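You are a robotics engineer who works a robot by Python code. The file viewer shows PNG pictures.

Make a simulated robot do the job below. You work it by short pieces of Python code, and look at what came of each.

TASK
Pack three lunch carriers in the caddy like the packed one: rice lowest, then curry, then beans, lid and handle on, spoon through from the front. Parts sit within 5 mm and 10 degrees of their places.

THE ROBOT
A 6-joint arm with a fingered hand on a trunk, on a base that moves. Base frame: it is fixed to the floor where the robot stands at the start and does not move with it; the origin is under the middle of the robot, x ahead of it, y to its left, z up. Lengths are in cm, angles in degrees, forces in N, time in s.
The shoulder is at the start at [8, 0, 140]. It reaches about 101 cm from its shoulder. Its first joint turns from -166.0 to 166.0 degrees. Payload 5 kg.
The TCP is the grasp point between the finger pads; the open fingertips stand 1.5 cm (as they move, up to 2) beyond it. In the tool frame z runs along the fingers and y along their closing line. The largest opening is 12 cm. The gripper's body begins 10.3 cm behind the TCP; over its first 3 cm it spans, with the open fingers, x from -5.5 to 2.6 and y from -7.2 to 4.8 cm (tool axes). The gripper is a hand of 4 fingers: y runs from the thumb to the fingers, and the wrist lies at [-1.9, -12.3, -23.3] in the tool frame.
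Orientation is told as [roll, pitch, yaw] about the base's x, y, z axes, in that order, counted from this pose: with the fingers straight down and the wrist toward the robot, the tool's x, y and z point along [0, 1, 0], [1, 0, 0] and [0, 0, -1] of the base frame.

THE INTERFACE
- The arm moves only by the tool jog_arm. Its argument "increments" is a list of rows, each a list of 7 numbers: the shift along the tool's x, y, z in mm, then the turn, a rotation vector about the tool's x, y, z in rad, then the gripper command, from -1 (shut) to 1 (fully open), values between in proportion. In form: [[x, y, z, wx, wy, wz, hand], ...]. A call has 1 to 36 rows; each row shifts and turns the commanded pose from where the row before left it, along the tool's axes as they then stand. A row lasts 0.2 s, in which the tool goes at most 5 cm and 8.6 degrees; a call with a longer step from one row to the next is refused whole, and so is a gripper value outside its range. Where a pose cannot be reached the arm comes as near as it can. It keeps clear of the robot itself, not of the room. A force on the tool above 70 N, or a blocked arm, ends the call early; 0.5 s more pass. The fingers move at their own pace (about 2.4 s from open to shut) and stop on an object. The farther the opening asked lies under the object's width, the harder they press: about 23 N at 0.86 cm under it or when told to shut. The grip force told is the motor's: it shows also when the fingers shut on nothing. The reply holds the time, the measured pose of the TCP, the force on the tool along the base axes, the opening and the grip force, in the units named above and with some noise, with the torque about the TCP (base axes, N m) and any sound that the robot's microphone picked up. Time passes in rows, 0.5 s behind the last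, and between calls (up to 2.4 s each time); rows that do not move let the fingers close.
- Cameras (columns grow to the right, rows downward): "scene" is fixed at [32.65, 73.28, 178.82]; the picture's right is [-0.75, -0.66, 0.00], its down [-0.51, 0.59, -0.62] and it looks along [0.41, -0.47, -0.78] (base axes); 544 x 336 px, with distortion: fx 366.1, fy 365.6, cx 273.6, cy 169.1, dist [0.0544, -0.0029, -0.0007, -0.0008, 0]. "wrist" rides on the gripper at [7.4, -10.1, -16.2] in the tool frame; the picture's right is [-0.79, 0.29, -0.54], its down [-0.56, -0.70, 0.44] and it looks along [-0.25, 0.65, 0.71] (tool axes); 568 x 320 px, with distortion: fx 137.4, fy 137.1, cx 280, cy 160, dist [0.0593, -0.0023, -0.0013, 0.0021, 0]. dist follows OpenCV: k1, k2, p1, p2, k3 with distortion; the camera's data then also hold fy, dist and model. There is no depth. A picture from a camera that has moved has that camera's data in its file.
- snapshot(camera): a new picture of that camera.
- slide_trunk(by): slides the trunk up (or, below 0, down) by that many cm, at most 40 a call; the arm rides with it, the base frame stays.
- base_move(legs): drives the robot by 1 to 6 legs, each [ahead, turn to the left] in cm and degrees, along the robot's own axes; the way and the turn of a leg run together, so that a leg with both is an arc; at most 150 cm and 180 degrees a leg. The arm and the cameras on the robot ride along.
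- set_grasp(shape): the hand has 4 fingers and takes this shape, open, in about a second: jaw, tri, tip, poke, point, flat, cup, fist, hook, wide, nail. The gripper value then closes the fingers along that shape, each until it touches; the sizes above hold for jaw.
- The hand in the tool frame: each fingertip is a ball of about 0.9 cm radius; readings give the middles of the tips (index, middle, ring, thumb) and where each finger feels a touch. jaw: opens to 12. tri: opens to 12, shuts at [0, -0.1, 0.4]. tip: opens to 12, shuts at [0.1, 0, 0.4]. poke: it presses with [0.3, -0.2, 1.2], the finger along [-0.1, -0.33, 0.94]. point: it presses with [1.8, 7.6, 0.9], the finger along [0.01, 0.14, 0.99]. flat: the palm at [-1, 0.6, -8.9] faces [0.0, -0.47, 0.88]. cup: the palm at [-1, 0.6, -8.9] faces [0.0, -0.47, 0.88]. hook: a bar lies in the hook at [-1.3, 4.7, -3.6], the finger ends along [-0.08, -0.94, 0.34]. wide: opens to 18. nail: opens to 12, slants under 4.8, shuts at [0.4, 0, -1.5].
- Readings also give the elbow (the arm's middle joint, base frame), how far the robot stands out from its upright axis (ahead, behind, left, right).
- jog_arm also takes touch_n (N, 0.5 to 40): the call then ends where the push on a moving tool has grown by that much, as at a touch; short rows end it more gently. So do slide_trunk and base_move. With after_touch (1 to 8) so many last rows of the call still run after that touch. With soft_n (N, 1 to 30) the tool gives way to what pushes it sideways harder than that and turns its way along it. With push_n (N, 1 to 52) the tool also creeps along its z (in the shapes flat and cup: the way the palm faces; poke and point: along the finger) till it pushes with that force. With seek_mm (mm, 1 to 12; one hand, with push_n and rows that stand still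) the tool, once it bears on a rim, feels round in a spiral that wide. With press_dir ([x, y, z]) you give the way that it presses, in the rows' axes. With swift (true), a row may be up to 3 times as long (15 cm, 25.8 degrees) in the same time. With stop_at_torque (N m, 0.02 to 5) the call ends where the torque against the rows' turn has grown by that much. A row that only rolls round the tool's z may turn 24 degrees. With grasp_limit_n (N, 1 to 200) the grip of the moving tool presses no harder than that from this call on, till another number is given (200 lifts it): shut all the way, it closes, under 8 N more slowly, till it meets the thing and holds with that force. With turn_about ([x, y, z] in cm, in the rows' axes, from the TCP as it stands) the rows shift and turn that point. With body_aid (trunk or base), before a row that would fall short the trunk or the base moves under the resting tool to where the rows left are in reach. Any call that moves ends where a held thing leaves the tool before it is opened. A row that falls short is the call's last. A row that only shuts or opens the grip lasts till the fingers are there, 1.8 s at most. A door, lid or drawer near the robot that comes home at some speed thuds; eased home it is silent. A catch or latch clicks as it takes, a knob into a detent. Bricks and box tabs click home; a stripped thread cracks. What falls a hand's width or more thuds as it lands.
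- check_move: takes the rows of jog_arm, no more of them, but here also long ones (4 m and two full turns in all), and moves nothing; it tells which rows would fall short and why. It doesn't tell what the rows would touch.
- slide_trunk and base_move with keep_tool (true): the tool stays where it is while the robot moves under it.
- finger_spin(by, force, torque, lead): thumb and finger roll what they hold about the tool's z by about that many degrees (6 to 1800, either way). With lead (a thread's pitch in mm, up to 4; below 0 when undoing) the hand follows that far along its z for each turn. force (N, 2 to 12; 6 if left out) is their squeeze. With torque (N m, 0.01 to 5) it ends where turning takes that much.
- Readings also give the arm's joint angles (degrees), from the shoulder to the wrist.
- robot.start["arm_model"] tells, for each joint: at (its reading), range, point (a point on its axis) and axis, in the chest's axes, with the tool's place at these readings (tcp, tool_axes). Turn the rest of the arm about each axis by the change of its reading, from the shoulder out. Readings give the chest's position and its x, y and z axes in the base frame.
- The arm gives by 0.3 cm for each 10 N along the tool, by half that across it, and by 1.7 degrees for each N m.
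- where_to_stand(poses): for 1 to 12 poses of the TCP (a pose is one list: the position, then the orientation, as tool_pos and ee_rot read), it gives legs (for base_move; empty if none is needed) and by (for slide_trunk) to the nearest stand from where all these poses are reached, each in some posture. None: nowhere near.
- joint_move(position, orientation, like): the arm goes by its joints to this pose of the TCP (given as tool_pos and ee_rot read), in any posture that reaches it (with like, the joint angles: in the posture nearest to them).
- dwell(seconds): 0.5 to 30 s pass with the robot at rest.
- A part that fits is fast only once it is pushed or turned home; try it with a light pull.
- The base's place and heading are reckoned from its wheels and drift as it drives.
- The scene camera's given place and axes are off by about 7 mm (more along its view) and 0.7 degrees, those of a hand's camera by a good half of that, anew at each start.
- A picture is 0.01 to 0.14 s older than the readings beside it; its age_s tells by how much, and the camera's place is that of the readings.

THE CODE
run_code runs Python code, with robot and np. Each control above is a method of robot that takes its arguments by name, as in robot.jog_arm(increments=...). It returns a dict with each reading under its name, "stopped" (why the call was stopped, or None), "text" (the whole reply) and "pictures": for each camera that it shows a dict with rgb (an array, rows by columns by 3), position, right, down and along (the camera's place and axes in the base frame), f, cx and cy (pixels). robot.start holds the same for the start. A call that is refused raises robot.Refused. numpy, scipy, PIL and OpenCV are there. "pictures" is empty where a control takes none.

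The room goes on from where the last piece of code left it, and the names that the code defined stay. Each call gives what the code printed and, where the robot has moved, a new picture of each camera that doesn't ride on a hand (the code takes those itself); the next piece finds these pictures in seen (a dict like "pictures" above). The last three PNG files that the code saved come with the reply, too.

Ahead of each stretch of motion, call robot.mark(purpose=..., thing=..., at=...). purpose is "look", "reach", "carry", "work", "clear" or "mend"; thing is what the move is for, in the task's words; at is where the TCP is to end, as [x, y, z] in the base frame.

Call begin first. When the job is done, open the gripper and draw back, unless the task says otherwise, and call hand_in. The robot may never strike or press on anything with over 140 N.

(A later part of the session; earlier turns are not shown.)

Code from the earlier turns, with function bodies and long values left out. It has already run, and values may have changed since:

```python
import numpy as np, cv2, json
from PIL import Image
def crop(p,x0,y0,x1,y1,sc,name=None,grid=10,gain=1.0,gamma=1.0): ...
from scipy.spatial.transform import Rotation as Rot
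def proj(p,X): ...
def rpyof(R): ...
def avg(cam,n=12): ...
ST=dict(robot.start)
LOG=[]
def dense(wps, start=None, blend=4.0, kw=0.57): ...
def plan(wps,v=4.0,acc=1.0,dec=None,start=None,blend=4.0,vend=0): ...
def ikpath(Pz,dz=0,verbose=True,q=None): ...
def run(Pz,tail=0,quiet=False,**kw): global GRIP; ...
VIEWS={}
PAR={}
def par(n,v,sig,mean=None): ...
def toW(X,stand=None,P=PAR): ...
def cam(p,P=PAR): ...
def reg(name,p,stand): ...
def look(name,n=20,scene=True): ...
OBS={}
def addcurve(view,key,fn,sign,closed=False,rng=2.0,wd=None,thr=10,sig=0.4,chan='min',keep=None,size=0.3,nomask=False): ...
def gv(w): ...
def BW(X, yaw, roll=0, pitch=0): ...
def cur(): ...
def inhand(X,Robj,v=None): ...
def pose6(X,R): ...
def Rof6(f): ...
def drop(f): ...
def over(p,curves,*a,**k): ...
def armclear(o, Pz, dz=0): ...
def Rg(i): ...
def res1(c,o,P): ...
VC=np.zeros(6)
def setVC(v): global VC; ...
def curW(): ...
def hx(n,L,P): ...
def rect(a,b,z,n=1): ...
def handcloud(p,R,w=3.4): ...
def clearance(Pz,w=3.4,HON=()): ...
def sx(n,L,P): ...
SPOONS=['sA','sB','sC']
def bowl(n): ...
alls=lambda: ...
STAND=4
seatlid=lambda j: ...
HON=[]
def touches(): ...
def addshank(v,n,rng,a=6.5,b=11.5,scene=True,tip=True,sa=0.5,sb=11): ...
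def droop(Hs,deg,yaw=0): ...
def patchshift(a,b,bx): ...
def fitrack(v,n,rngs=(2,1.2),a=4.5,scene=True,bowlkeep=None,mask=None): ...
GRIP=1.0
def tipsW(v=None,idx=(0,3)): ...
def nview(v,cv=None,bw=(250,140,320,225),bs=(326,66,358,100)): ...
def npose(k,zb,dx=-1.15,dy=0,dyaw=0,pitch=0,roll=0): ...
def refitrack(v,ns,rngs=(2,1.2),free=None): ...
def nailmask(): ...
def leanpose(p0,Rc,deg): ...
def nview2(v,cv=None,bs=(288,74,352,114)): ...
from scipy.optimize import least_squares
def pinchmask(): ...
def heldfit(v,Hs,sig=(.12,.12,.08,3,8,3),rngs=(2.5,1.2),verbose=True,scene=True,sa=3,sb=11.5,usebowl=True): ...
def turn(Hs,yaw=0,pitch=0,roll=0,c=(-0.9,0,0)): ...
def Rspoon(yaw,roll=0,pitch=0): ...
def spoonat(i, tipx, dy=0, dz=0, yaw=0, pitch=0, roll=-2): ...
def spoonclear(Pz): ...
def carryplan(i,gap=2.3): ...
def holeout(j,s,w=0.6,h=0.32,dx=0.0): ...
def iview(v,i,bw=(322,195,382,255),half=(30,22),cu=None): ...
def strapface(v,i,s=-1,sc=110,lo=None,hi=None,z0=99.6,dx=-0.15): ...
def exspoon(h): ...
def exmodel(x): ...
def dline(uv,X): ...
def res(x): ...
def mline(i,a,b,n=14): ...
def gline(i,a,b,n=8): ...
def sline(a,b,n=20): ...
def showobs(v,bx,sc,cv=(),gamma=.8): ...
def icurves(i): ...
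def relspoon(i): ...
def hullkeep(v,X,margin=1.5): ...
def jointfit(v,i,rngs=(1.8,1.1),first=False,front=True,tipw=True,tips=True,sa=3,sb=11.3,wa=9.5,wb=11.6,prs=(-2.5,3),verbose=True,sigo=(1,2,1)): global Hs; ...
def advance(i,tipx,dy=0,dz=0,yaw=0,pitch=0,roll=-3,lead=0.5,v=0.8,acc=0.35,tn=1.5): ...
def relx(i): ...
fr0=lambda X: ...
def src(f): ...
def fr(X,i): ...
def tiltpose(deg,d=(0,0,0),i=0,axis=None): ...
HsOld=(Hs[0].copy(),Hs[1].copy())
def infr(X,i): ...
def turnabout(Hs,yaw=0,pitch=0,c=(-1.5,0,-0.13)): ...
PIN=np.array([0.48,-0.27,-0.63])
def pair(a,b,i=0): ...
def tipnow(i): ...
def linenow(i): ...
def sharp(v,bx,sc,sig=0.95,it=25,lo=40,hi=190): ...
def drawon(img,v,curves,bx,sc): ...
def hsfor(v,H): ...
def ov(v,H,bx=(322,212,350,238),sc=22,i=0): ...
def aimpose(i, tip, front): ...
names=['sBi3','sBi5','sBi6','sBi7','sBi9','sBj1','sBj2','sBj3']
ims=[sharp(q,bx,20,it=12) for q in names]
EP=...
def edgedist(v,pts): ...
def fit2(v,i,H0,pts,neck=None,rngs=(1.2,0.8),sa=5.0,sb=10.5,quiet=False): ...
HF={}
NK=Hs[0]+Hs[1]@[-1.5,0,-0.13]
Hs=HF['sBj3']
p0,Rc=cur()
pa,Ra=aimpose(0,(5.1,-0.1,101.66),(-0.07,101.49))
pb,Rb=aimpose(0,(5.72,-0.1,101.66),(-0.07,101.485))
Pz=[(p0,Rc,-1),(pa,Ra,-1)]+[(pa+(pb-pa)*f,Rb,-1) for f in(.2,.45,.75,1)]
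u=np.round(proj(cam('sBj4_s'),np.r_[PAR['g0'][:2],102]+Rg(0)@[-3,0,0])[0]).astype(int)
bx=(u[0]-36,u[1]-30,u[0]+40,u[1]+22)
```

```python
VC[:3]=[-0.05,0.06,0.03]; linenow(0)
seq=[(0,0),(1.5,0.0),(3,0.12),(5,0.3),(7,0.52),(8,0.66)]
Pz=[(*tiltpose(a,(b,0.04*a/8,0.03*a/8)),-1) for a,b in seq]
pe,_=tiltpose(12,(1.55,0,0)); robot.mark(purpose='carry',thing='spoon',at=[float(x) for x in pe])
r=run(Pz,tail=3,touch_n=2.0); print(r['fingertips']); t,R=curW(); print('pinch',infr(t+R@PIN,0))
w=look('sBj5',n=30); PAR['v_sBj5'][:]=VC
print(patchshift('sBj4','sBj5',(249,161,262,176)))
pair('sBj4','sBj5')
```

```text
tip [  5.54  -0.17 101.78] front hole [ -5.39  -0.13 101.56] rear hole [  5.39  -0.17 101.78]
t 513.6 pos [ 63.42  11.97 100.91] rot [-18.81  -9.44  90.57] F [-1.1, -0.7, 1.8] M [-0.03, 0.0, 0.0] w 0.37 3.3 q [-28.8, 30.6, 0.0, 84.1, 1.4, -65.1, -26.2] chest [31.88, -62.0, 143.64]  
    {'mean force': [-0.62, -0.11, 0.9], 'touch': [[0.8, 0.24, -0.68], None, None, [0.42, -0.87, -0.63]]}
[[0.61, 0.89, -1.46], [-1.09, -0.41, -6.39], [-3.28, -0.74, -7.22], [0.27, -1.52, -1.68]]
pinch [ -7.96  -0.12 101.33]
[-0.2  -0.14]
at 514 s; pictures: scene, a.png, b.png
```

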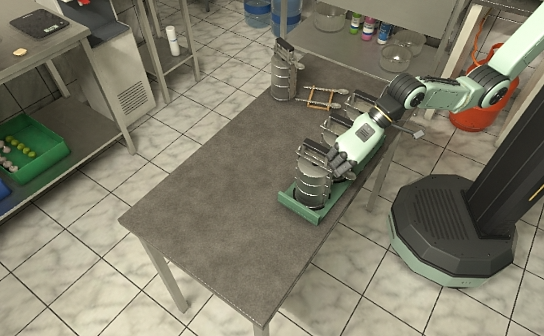

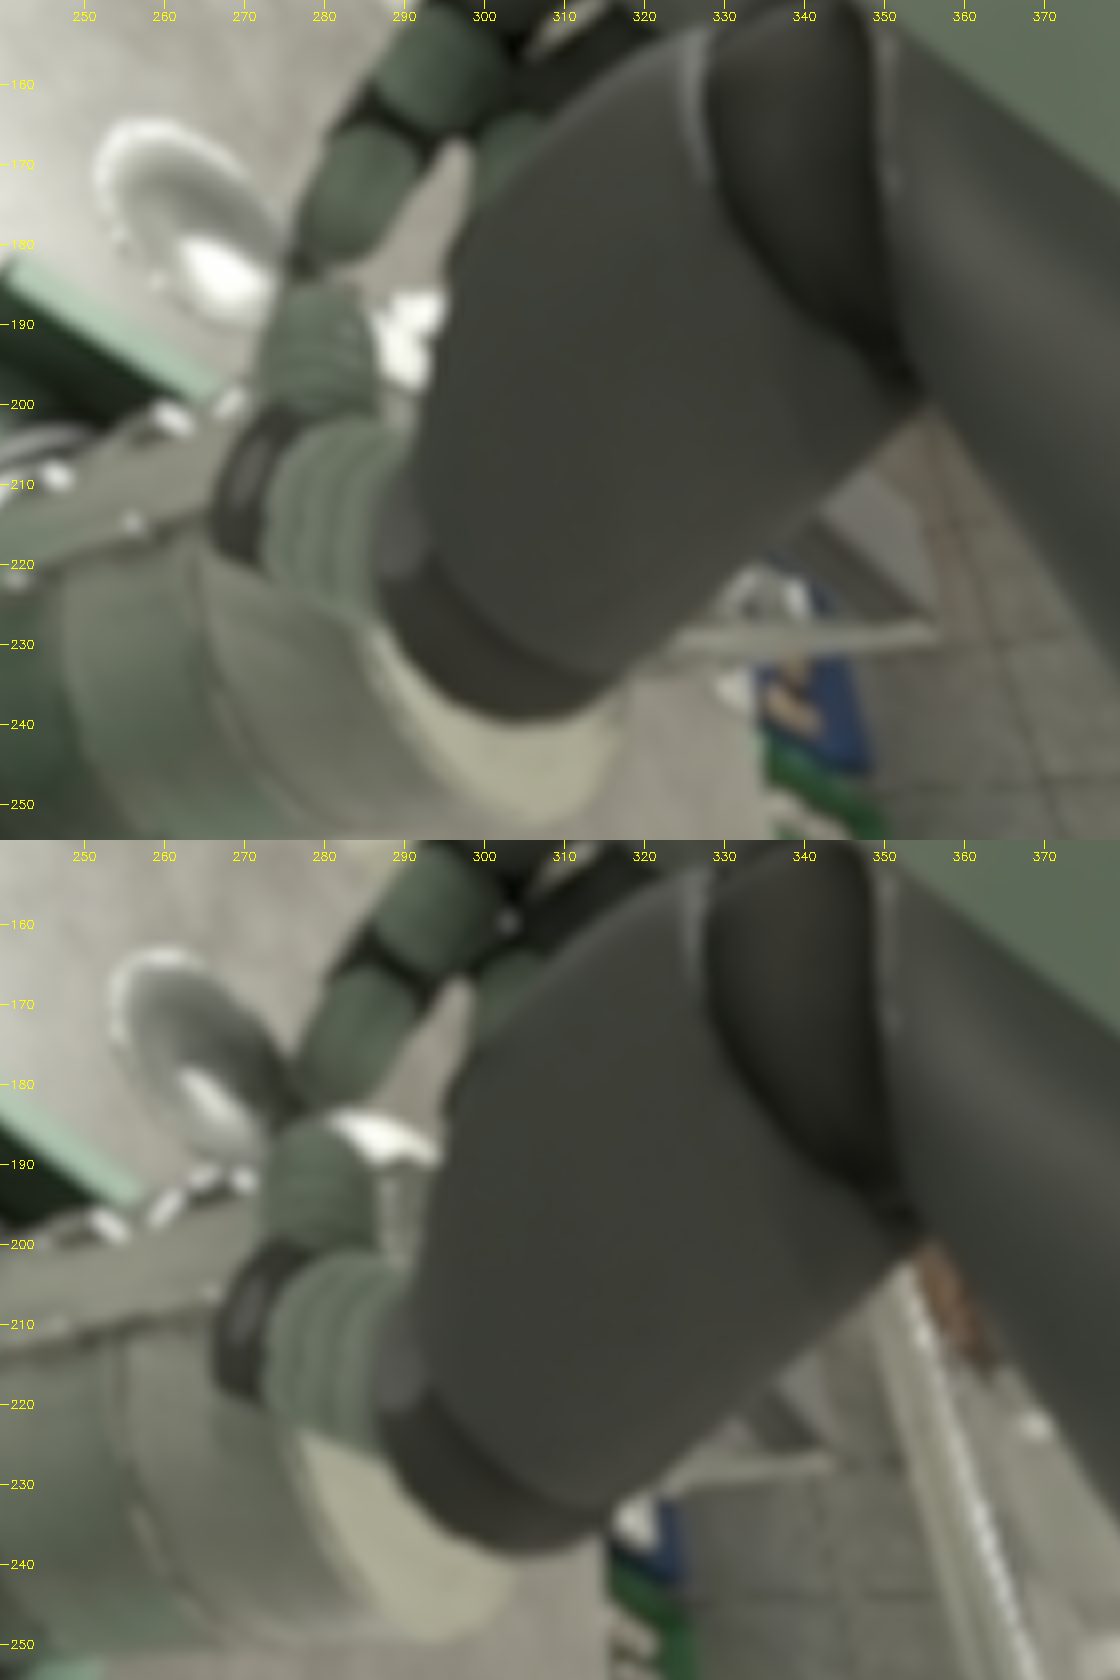

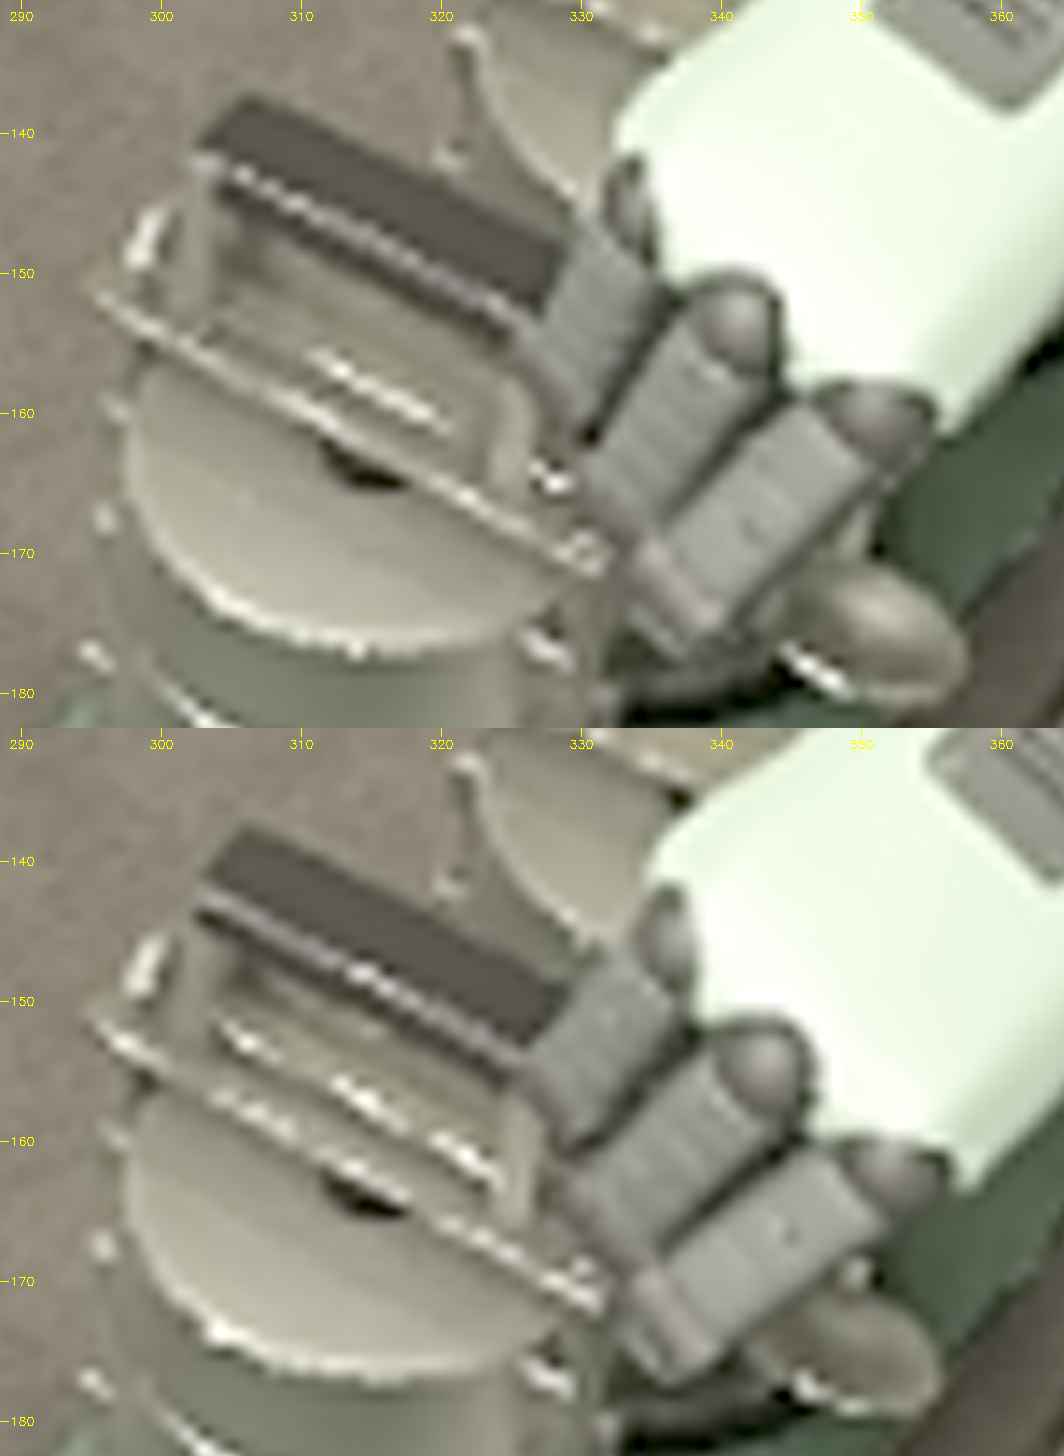

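```python
seq=[(0,0,0),(1,0.12,0.06),(2,0.35,0.08),(3,0.6,0.08),(3.5,0.8,0.08),(3.5,0.97,0.08),(3.5,1.12,0.08)]
Pz=[(*tiltpose(a,(b,0.02,c)),-1) for a,b,c in seq]; Pz[0]=(*cur(),-1)
r=run(Pz,tail=3,touch_n=1.6); print(r['fingertips']); t,R=curW(); print('pinch',infr(t+R@PIN,0))
w=look('sBj6',n=30); PAR['v_sBj6'][:]=VC
pair('sBj5','sBj6')
```

```text
t 515.5 pos [ 64.49  12.12 101.05] rot [-22.31  -9.47  91.11] F [0.3, 0.1, 0.2] M [0.02, -0.03, 0.02] w 0.34 2.8 q [-29.1, 30.5, 0.0, 83.8, -1.2, -63.4, -27.4] chest [31.88, -61.98, 143.64] STOP stopped in row 7: the force on the tool changed by as much as was asked; the commanded pose now lies on the row's line, as far along as the tool got
    {'touch': [[0.7, 0.31, -0.66], None, None, [0.55, -0.82, -0.77]], 'stopped in row 7': "the force on the tool changed by as much as was asked; the commanded pose now lies on the row's line, as far along as the tool got"}
[[0.61, 0.89, -1.46], [-1.09, -0.41, -6.39], [-3.28, -0.74, -7.22], [0.3, -1.39, -1.63]]
pinch [ -6.91  -0.06 101.43]
at 515 s; pictures: scene, a.png, b.png
```

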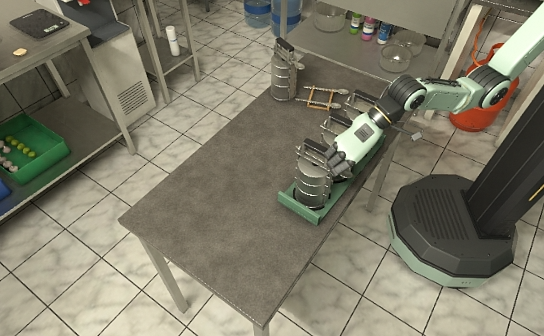

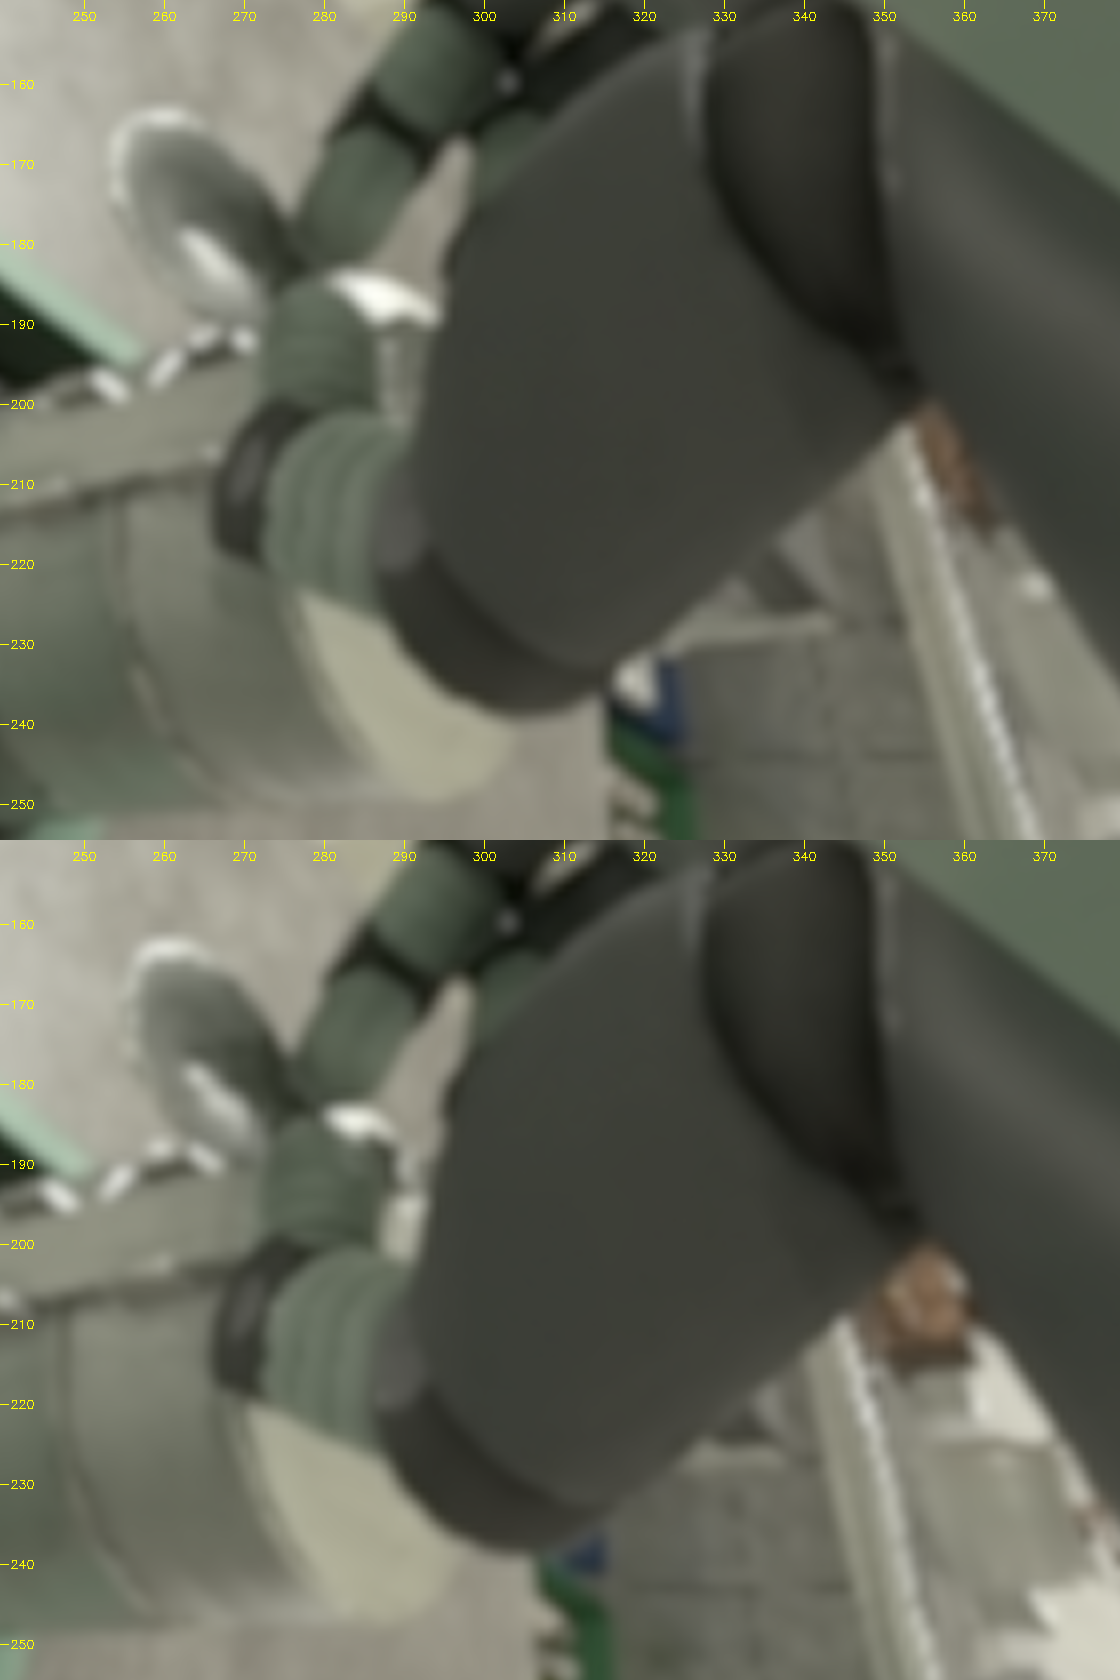

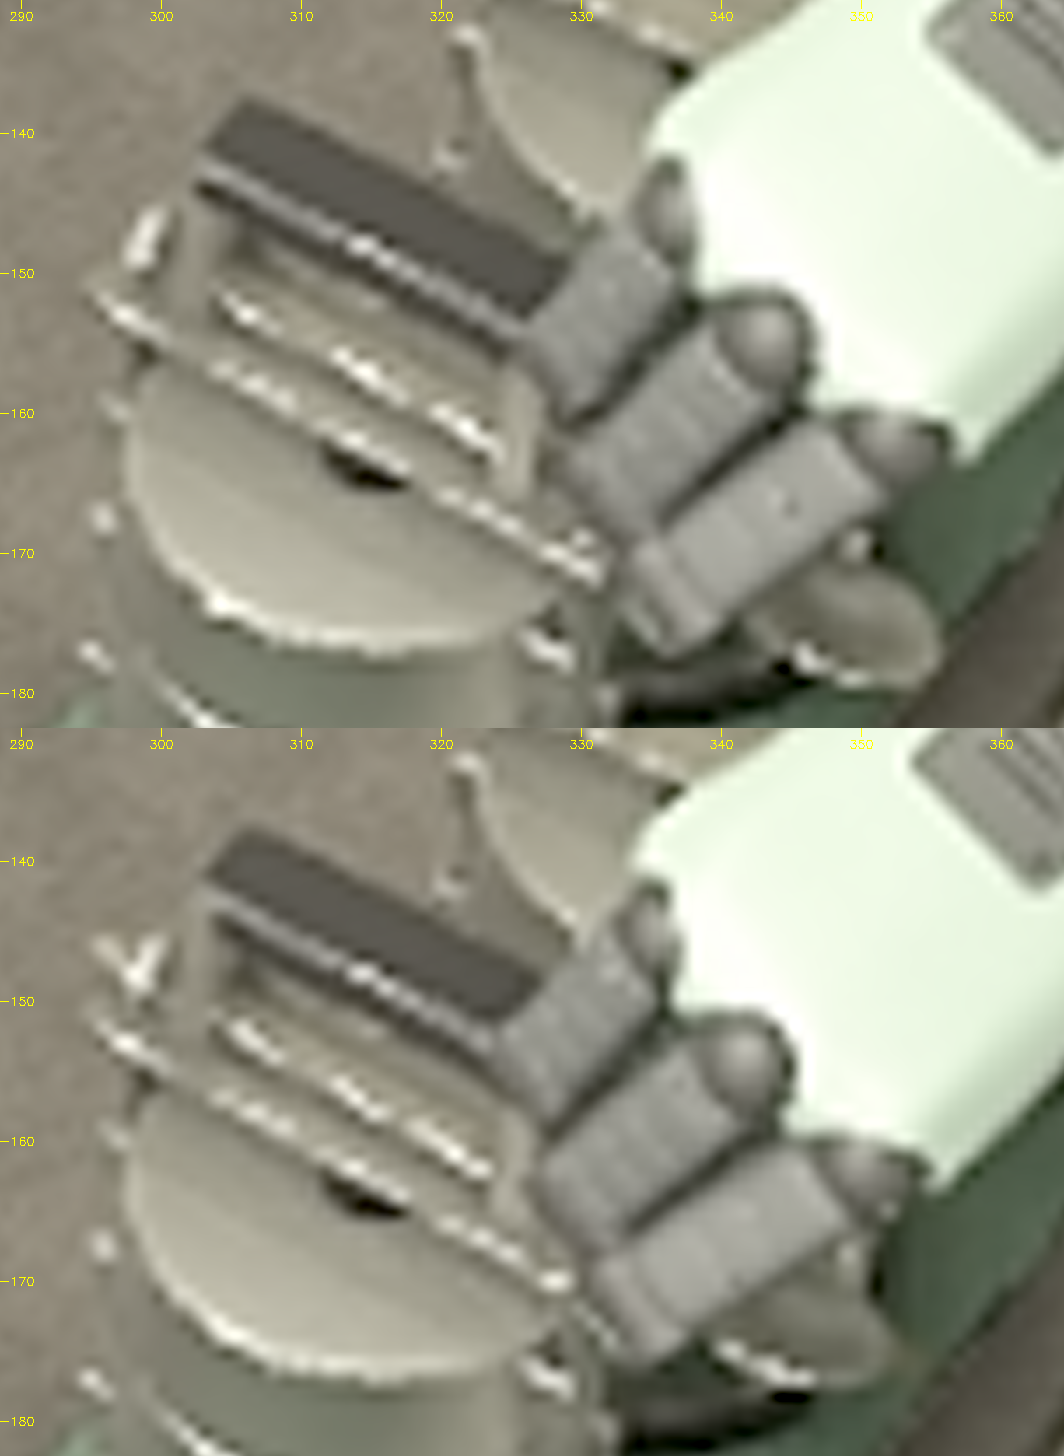

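```python
def seatspoon(i,tipx,y=-0.08,z=101.47,name='hs'):
    R=Rspoon(PAR['g%d'%i][2],0,0); T=np.r_[PAR['g%d'%i][:2],z]+Rg(i)@[tipx,y,0]; par(name,pose6(T-R@[12.64,0,-0.13],R),1)
def bowlx(vs,i,x0,rng=1.5,y=-0.08,z=101.47):
    # spoon's place along the frame from the bowl's end in a scene picture
    x=x0
    for _ in range(2):
        seatspoon(i,x,y,z); d=PAR['sd']; t=np.radians(np.linspace(150,215,14))
        fn=lambda P: sx('hs',np.c_[d[8]+d[9]*np.cos(t),d[10]*np.sin(t),np.full(len(t),-0.1)],P)
        n=addcurve(vs,'bend',fn,0,rng=rng,thr=4,sig=0.5)
        def res(q): seatspoon(i,q[0],y,z); return res1(cam(vs),OBS[(vs,'bend')],PAR)
        x=least_squares(res,[x],loss='soft_l1').x[0]; OBS.pop((vs,'bend'))
    return round(x,2),n
for q,x0 in(('sBi9',5.2),('sBj2',5.3),('sBj3',5.1),('sBj4',5.5),('sBj5',6.1),('sBj6',7.0)): print(q,bowlx(q+'_s',0,x0))
seatspoon(0,7.1); v='sBj6'
u=np.round(proj(cam(v+'_s'),np.r_[PAR['g0'][:2],102]+Rg(0)@[-3,0,0])[0]).astype(int); bx=(u[0]-36,u[1]-24,u[0]+34,u[1]+22)
Image.fromarray(np.vstack([crop(cam(v+'_s'),*bx,16,gamma=.7),over(cam(v+'_s'),icurves(0)[:7],bx,16)])).save('b.png')
bx=(246,156,306,210); Image.fromarray(np.hstack([crop(cam(v),*bx,14,gamma=.7),over(cam(v),icurves(0)[:8],bx,14)])).save('a.png')
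```

```text
sBi9 (np.float64(5.59), 14)
sBj2 (np.float64(5.45), 14)
sBj3 (np.float64(5.16), 14)
sBj4 (np.float64(5.62), 14)
sBj5 (np.float64(6.15), 14)
sBj6 (np.float64(7.27), 14)
at 515 s; pictures: b.png, a.png
```

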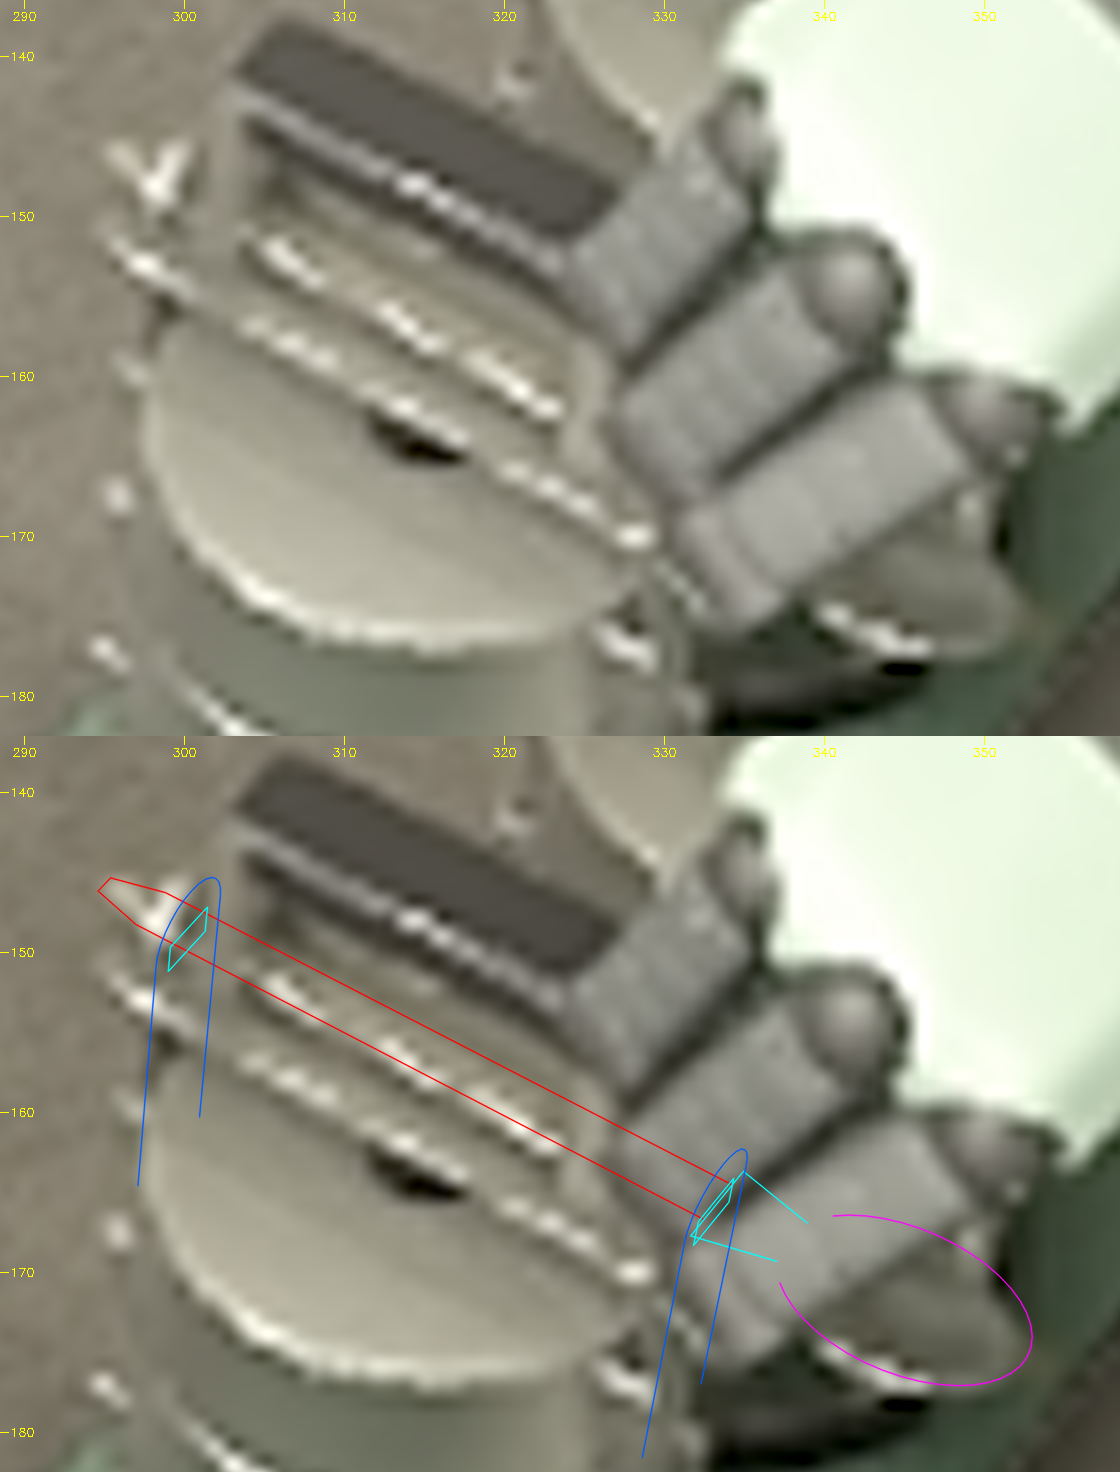

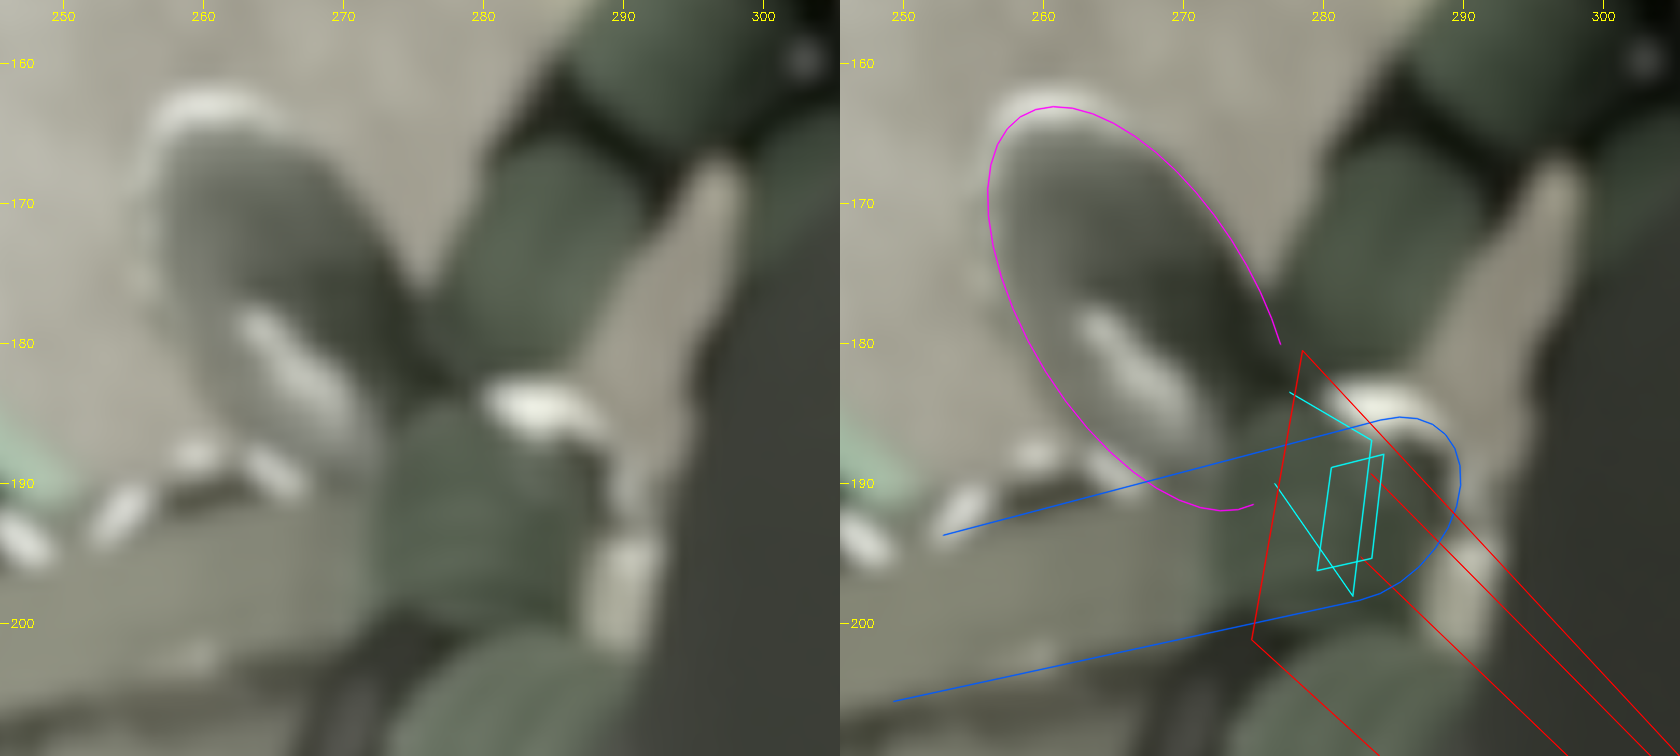

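```python
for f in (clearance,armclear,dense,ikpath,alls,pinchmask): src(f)
SPOONS[:]=[s for s in SPOONS if s!='sB']; print(SPOONS,PAR['sA'],PAR['sC'])
s=avg('scene',10); s['st']={k:v for k,v in ST.items() if k!='pictures'}; reg('rk1_s',s,STAND)
bs=(288,74,356,116); Image.fromarray(np.vstack([crop(cam('rk1_s'),*bs,20,gamma=.8),over(cam('rk1_s'),alls(),bs,20)])).save('b.png')
bw=(255,130,400,270); Image.fromarray(np.hstack([crop(cam('sBn'),*bw,6,gamma=.7),crop(cam('sBup'),*bw,6,gamma=.7)])).save('a.png')
```

```text
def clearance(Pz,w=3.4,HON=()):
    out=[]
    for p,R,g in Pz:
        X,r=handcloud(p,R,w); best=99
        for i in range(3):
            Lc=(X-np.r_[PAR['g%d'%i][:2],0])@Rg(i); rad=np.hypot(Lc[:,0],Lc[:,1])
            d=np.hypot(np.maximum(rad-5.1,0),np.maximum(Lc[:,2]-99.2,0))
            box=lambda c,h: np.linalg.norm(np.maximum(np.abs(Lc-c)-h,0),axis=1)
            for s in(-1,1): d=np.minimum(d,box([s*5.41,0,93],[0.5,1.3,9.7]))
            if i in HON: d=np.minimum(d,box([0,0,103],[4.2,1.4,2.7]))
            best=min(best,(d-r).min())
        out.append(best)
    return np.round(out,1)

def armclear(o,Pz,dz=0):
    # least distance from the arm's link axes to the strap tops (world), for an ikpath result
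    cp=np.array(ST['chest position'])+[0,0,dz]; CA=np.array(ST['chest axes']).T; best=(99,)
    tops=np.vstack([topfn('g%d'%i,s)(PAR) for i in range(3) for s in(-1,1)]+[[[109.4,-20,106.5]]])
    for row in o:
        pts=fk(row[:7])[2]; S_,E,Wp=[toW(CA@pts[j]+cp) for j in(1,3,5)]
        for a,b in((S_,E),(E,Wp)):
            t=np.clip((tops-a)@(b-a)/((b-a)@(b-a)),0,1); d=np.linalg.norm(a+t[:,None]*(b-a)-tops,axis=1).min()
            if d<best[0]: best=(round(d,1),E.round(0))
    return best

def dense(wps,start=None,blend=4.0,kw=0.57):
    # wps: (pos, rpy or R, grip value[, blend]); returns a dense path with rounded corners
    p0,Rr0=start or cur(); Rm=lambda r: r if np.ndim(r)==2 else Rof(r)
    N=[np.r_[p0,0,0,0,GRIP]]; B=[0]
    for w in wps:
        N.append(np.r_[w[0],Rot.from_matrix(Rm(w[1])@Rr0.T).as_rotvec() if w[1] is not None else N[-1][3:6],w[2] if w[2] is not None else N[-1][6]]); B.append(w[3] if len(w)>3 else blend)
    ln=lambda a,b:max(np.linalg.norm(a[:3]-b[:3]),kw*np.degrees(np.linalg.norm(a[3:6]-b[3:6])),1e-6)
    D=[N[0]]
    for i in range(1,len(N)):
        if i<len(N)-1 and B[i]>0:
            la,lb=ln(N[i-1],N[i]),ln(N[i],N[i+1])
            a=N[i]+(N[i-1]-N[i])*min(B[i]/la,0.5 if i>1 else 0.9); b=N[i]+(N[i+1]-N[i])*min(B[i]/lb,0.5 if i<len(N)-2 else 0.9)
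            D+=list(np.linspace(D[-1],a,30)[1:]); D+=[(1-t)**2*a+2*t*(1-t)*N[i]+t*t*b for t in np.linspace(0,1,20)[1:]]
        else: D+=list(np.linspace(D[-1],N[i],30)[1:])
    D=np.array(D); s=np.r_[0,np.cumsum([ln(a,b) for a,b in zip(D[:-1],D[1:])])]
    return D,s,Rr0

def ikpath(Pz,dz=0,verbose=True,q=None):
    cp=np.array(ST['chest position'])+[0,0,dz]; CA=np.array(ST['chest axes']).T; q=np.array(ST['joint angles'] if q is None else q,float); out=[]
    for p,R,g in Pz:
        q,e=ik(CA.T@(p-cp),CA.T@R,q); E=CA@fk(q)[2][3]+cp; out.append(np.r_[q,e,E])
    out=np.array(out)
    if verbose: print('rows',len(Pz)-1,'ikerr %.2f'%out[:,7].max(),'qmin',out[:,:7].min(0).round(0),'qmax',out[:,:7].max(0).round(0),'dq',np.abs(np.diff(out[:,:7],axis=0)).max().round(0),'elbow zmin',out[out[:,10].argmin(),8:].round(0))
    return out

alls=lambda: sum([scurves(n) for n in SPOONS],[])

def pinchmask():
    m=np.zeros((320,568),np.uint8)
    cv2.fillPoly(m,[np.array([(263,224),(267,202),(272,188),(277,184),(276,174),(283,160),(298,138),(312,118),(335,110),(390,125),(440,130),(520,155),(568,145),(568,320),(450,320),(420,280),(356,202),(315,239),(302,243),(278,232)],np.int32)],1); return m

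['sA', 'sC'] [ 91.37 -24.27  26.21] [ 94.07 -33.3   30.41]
at 515 s; pictures: b.png, a.png
```

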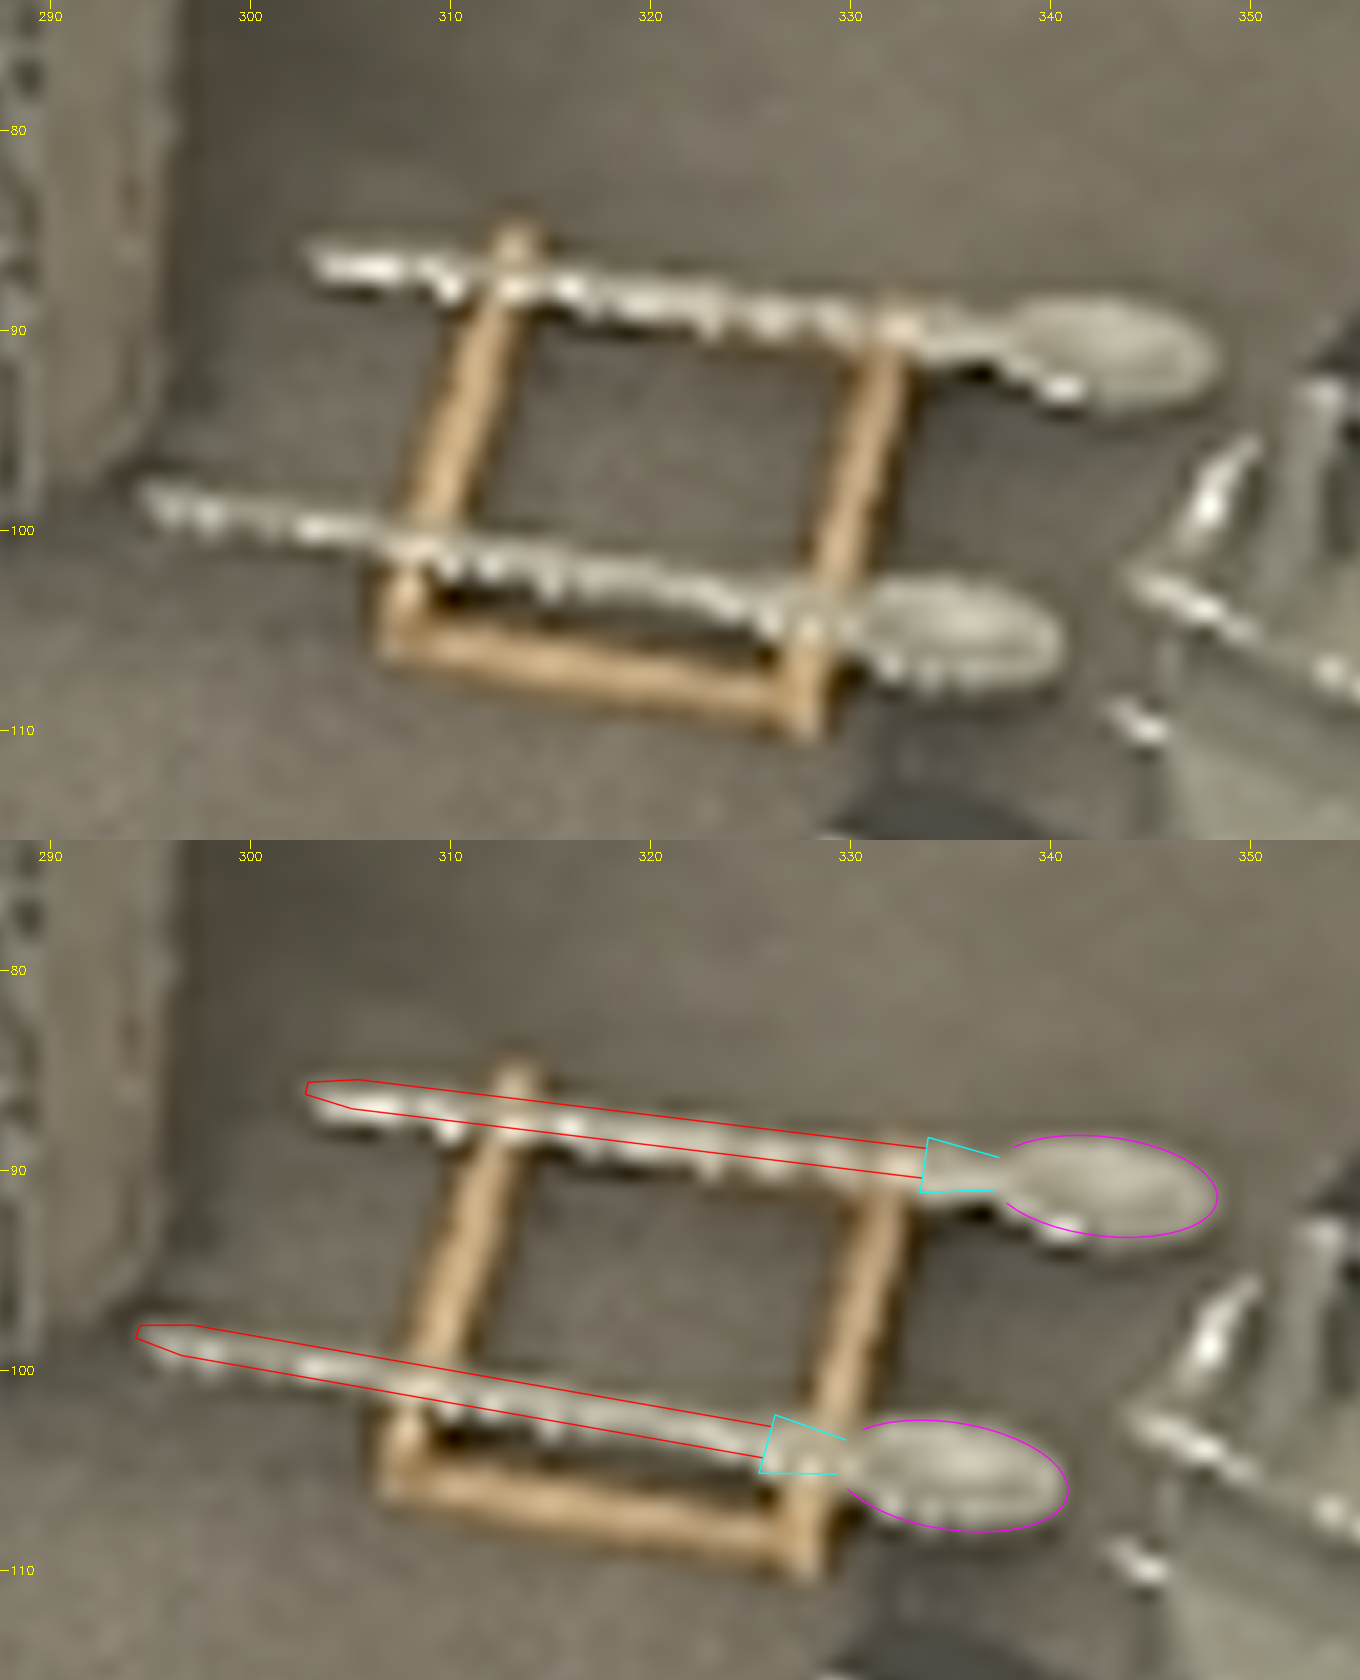

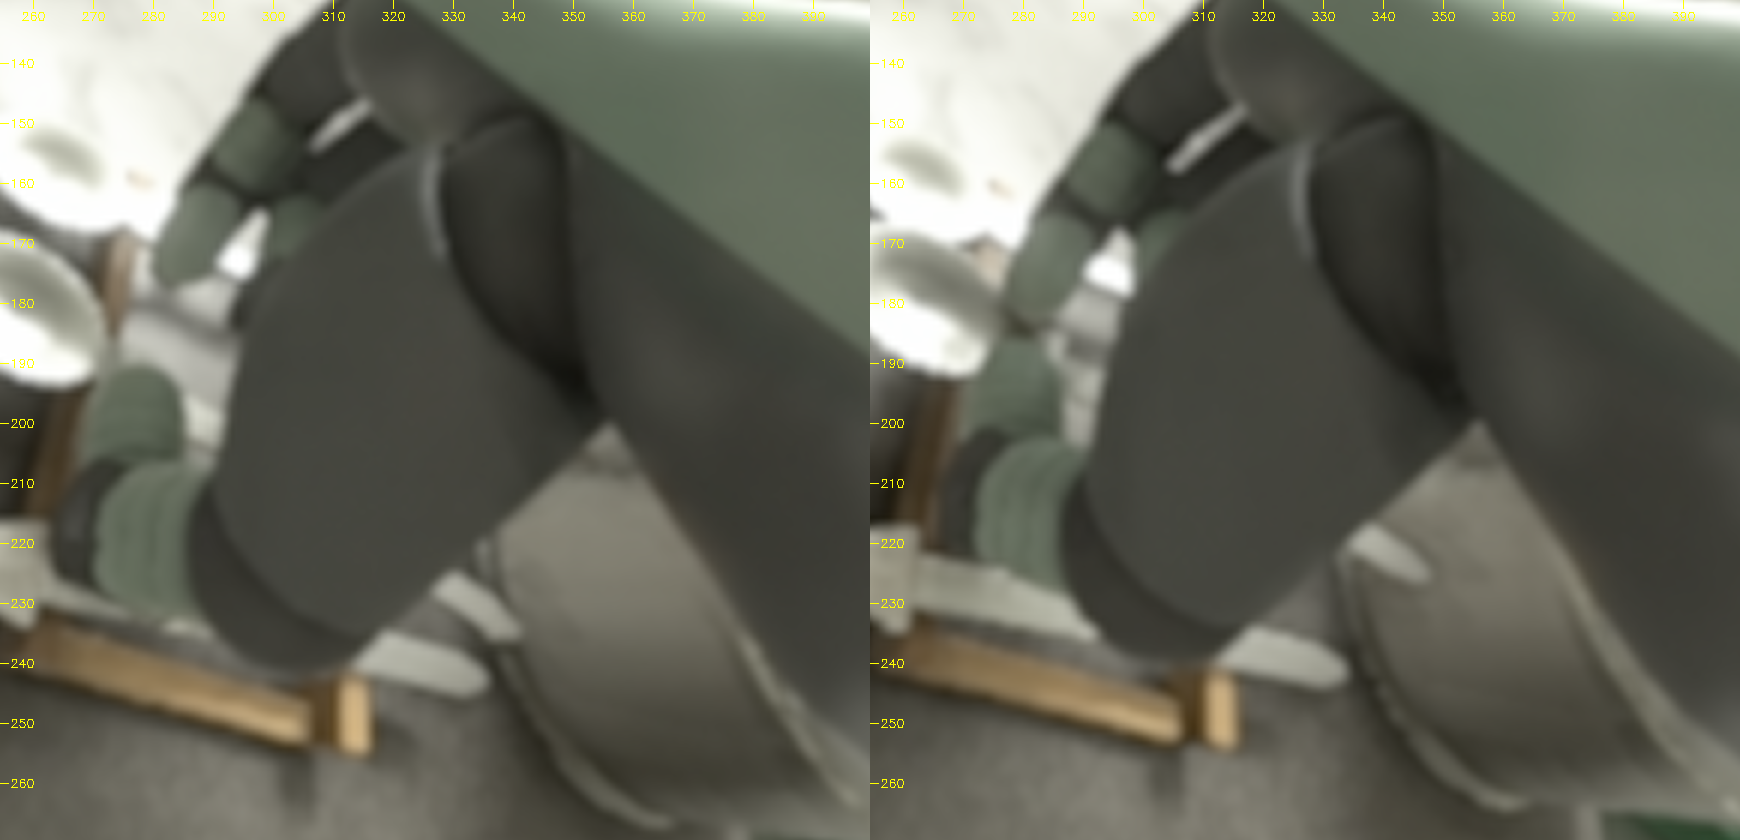

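```python
for L in LOG:
    if 465<L['time']<480: print(L['time'],L['tool_pos'],L['ee_rot'],L['ft_force'],L['gripper_width'],L['gripper_force'],L['fingertips'][0],L['fingertips'][3],L.get('touch'))
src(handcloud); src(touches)
p0,Rc=cur(); G=gv(2.0); print(G,GRIP)
pg,Rg_=npose('sA',85.9,dx=-1.2,dy=-0.15,pitch=-2)
W=lambda X,yaw,roll,pitch,b:(*BW(np.array(X,float),yaw,roll,pitch),None,b)
print(toW(p0),pose6(*curW()),rpyof(Rc),PAR['T4'])
wp=[(p0+Rc@[0,0,-2.6],Rc,None,1.5),W([57.5,5,104.5],92,-16,-8,5),W([56,-23,103],98,-8,-5,9),W([76,-30,95],108,-3,-3,8),(pg+[0,0,3.5],Rg_,None,3),(pg,Rg_,None)]
GR=GRIP; GRIP=G; Pz=plan(wp,v=3.8,acc=0.5,dec=0.45); GRIP=GR
o=ikpath(Pz); print(armclear(o,Pz),clearance(Pz,3.0,HON)); print(np.array([toW(p) for p,_,_ in Pz]).round(1))
```

```text
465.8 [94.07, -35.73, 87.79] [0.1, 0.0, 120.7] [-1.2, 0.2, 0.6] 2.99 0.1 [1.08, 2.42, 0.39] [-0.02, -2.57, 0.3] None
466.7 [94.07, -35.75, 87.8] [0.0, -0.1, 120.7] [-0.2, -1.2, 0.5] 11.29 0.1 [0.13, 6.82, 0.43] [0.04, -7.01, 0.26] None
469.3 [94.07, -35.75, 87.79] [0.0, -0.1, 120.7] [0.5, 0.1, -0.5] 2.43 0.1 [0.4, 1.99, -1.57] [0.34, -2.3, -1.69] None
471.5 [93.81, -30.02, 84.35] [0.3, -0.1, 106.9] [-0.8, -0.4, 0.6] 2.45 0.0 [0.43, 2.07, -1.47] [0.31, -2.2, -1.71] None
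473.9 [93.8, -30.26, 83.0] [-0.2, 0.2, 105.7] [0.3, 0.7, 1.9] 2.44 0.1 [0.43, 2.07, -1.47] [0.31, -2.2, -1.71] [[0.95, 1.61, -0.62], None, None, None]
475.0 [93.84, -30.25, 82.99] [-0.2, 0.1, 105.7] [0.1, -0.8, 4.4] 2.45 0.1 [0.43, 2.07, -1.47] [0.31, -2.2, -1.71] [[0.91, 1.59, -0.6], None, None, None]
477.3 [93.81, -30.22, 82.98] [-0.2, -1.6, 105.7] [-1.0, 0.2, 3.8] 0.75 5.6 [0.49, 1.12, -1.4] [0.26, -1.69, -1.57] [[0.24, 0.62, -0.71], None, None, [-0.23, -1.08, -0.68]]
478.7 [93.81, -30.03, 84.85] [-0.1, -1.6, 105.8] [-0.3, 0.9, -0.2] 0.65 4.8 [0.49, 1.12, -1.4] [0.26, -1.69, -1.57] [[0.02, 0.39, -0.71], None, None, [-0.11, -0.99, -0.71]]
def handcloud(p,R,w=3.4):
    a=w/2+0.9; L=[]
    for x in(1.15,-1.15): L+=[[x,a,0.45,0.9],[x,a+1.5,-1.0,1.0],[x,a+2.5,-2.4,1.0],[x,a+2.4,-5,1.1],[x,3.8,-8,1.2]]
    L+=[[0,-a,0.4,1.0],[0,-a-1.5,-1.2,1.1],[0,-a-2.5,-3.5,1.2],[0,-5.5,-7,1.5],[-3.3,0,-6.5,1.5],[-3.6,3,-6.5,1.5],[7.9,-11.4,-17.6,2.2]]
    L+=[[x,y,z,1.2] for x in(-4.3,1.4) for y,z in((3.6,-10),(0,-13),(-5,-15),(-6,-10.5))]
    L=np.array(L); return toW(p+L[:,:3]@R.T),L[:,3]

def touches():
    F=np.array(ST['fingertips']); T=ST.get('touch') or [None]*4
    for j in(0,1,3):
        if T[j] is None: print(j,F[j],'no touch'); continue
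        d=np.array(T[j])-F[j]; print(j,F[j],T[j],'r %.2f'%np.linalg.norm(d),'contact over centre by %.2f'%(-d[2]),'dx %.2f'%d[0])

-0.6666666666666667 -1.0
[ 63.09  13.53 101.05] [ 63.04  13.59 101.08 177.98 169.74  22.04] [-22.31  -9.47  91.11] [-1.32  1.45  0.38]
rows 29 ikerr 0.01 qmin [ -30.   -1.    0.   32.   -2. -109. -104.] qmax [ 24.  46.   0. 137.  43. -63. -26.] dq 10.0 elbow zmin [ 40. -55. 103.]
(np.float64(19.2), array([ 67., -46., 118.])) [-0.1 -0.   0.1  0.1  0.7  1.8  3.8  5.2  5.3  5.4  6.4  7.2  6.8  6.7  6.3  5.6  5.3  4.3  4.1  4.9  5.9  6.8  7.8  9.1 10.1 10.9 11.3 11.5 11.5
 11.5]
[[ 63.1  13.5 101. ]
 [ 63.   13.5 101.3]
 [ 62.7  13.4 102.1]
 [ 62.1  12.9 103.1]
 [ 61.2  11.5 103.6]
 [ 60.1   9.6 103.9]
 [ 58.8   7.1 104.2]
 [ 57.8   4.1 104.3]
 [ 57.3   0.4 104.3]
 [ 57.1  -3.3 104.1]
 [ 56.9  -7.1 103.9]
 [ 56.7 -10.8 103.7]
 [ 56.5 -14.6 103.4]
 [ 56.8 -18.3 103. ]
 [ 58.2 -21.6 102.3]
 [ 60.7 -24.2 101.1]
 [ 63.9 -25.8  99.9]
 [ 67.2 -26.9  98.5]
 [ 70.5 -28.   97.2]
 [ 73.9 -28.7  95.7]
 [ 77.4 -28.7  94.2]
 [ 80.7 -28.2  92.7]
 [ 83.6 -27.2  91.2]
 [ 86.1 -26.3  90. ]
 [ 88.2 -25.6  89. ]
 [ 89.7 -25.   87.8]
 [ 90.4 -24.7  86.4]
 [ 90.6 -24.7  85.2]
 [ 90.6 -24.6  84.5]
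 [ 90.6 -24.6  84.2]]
at 515 s; pictures: none, as the robot has not moved
```

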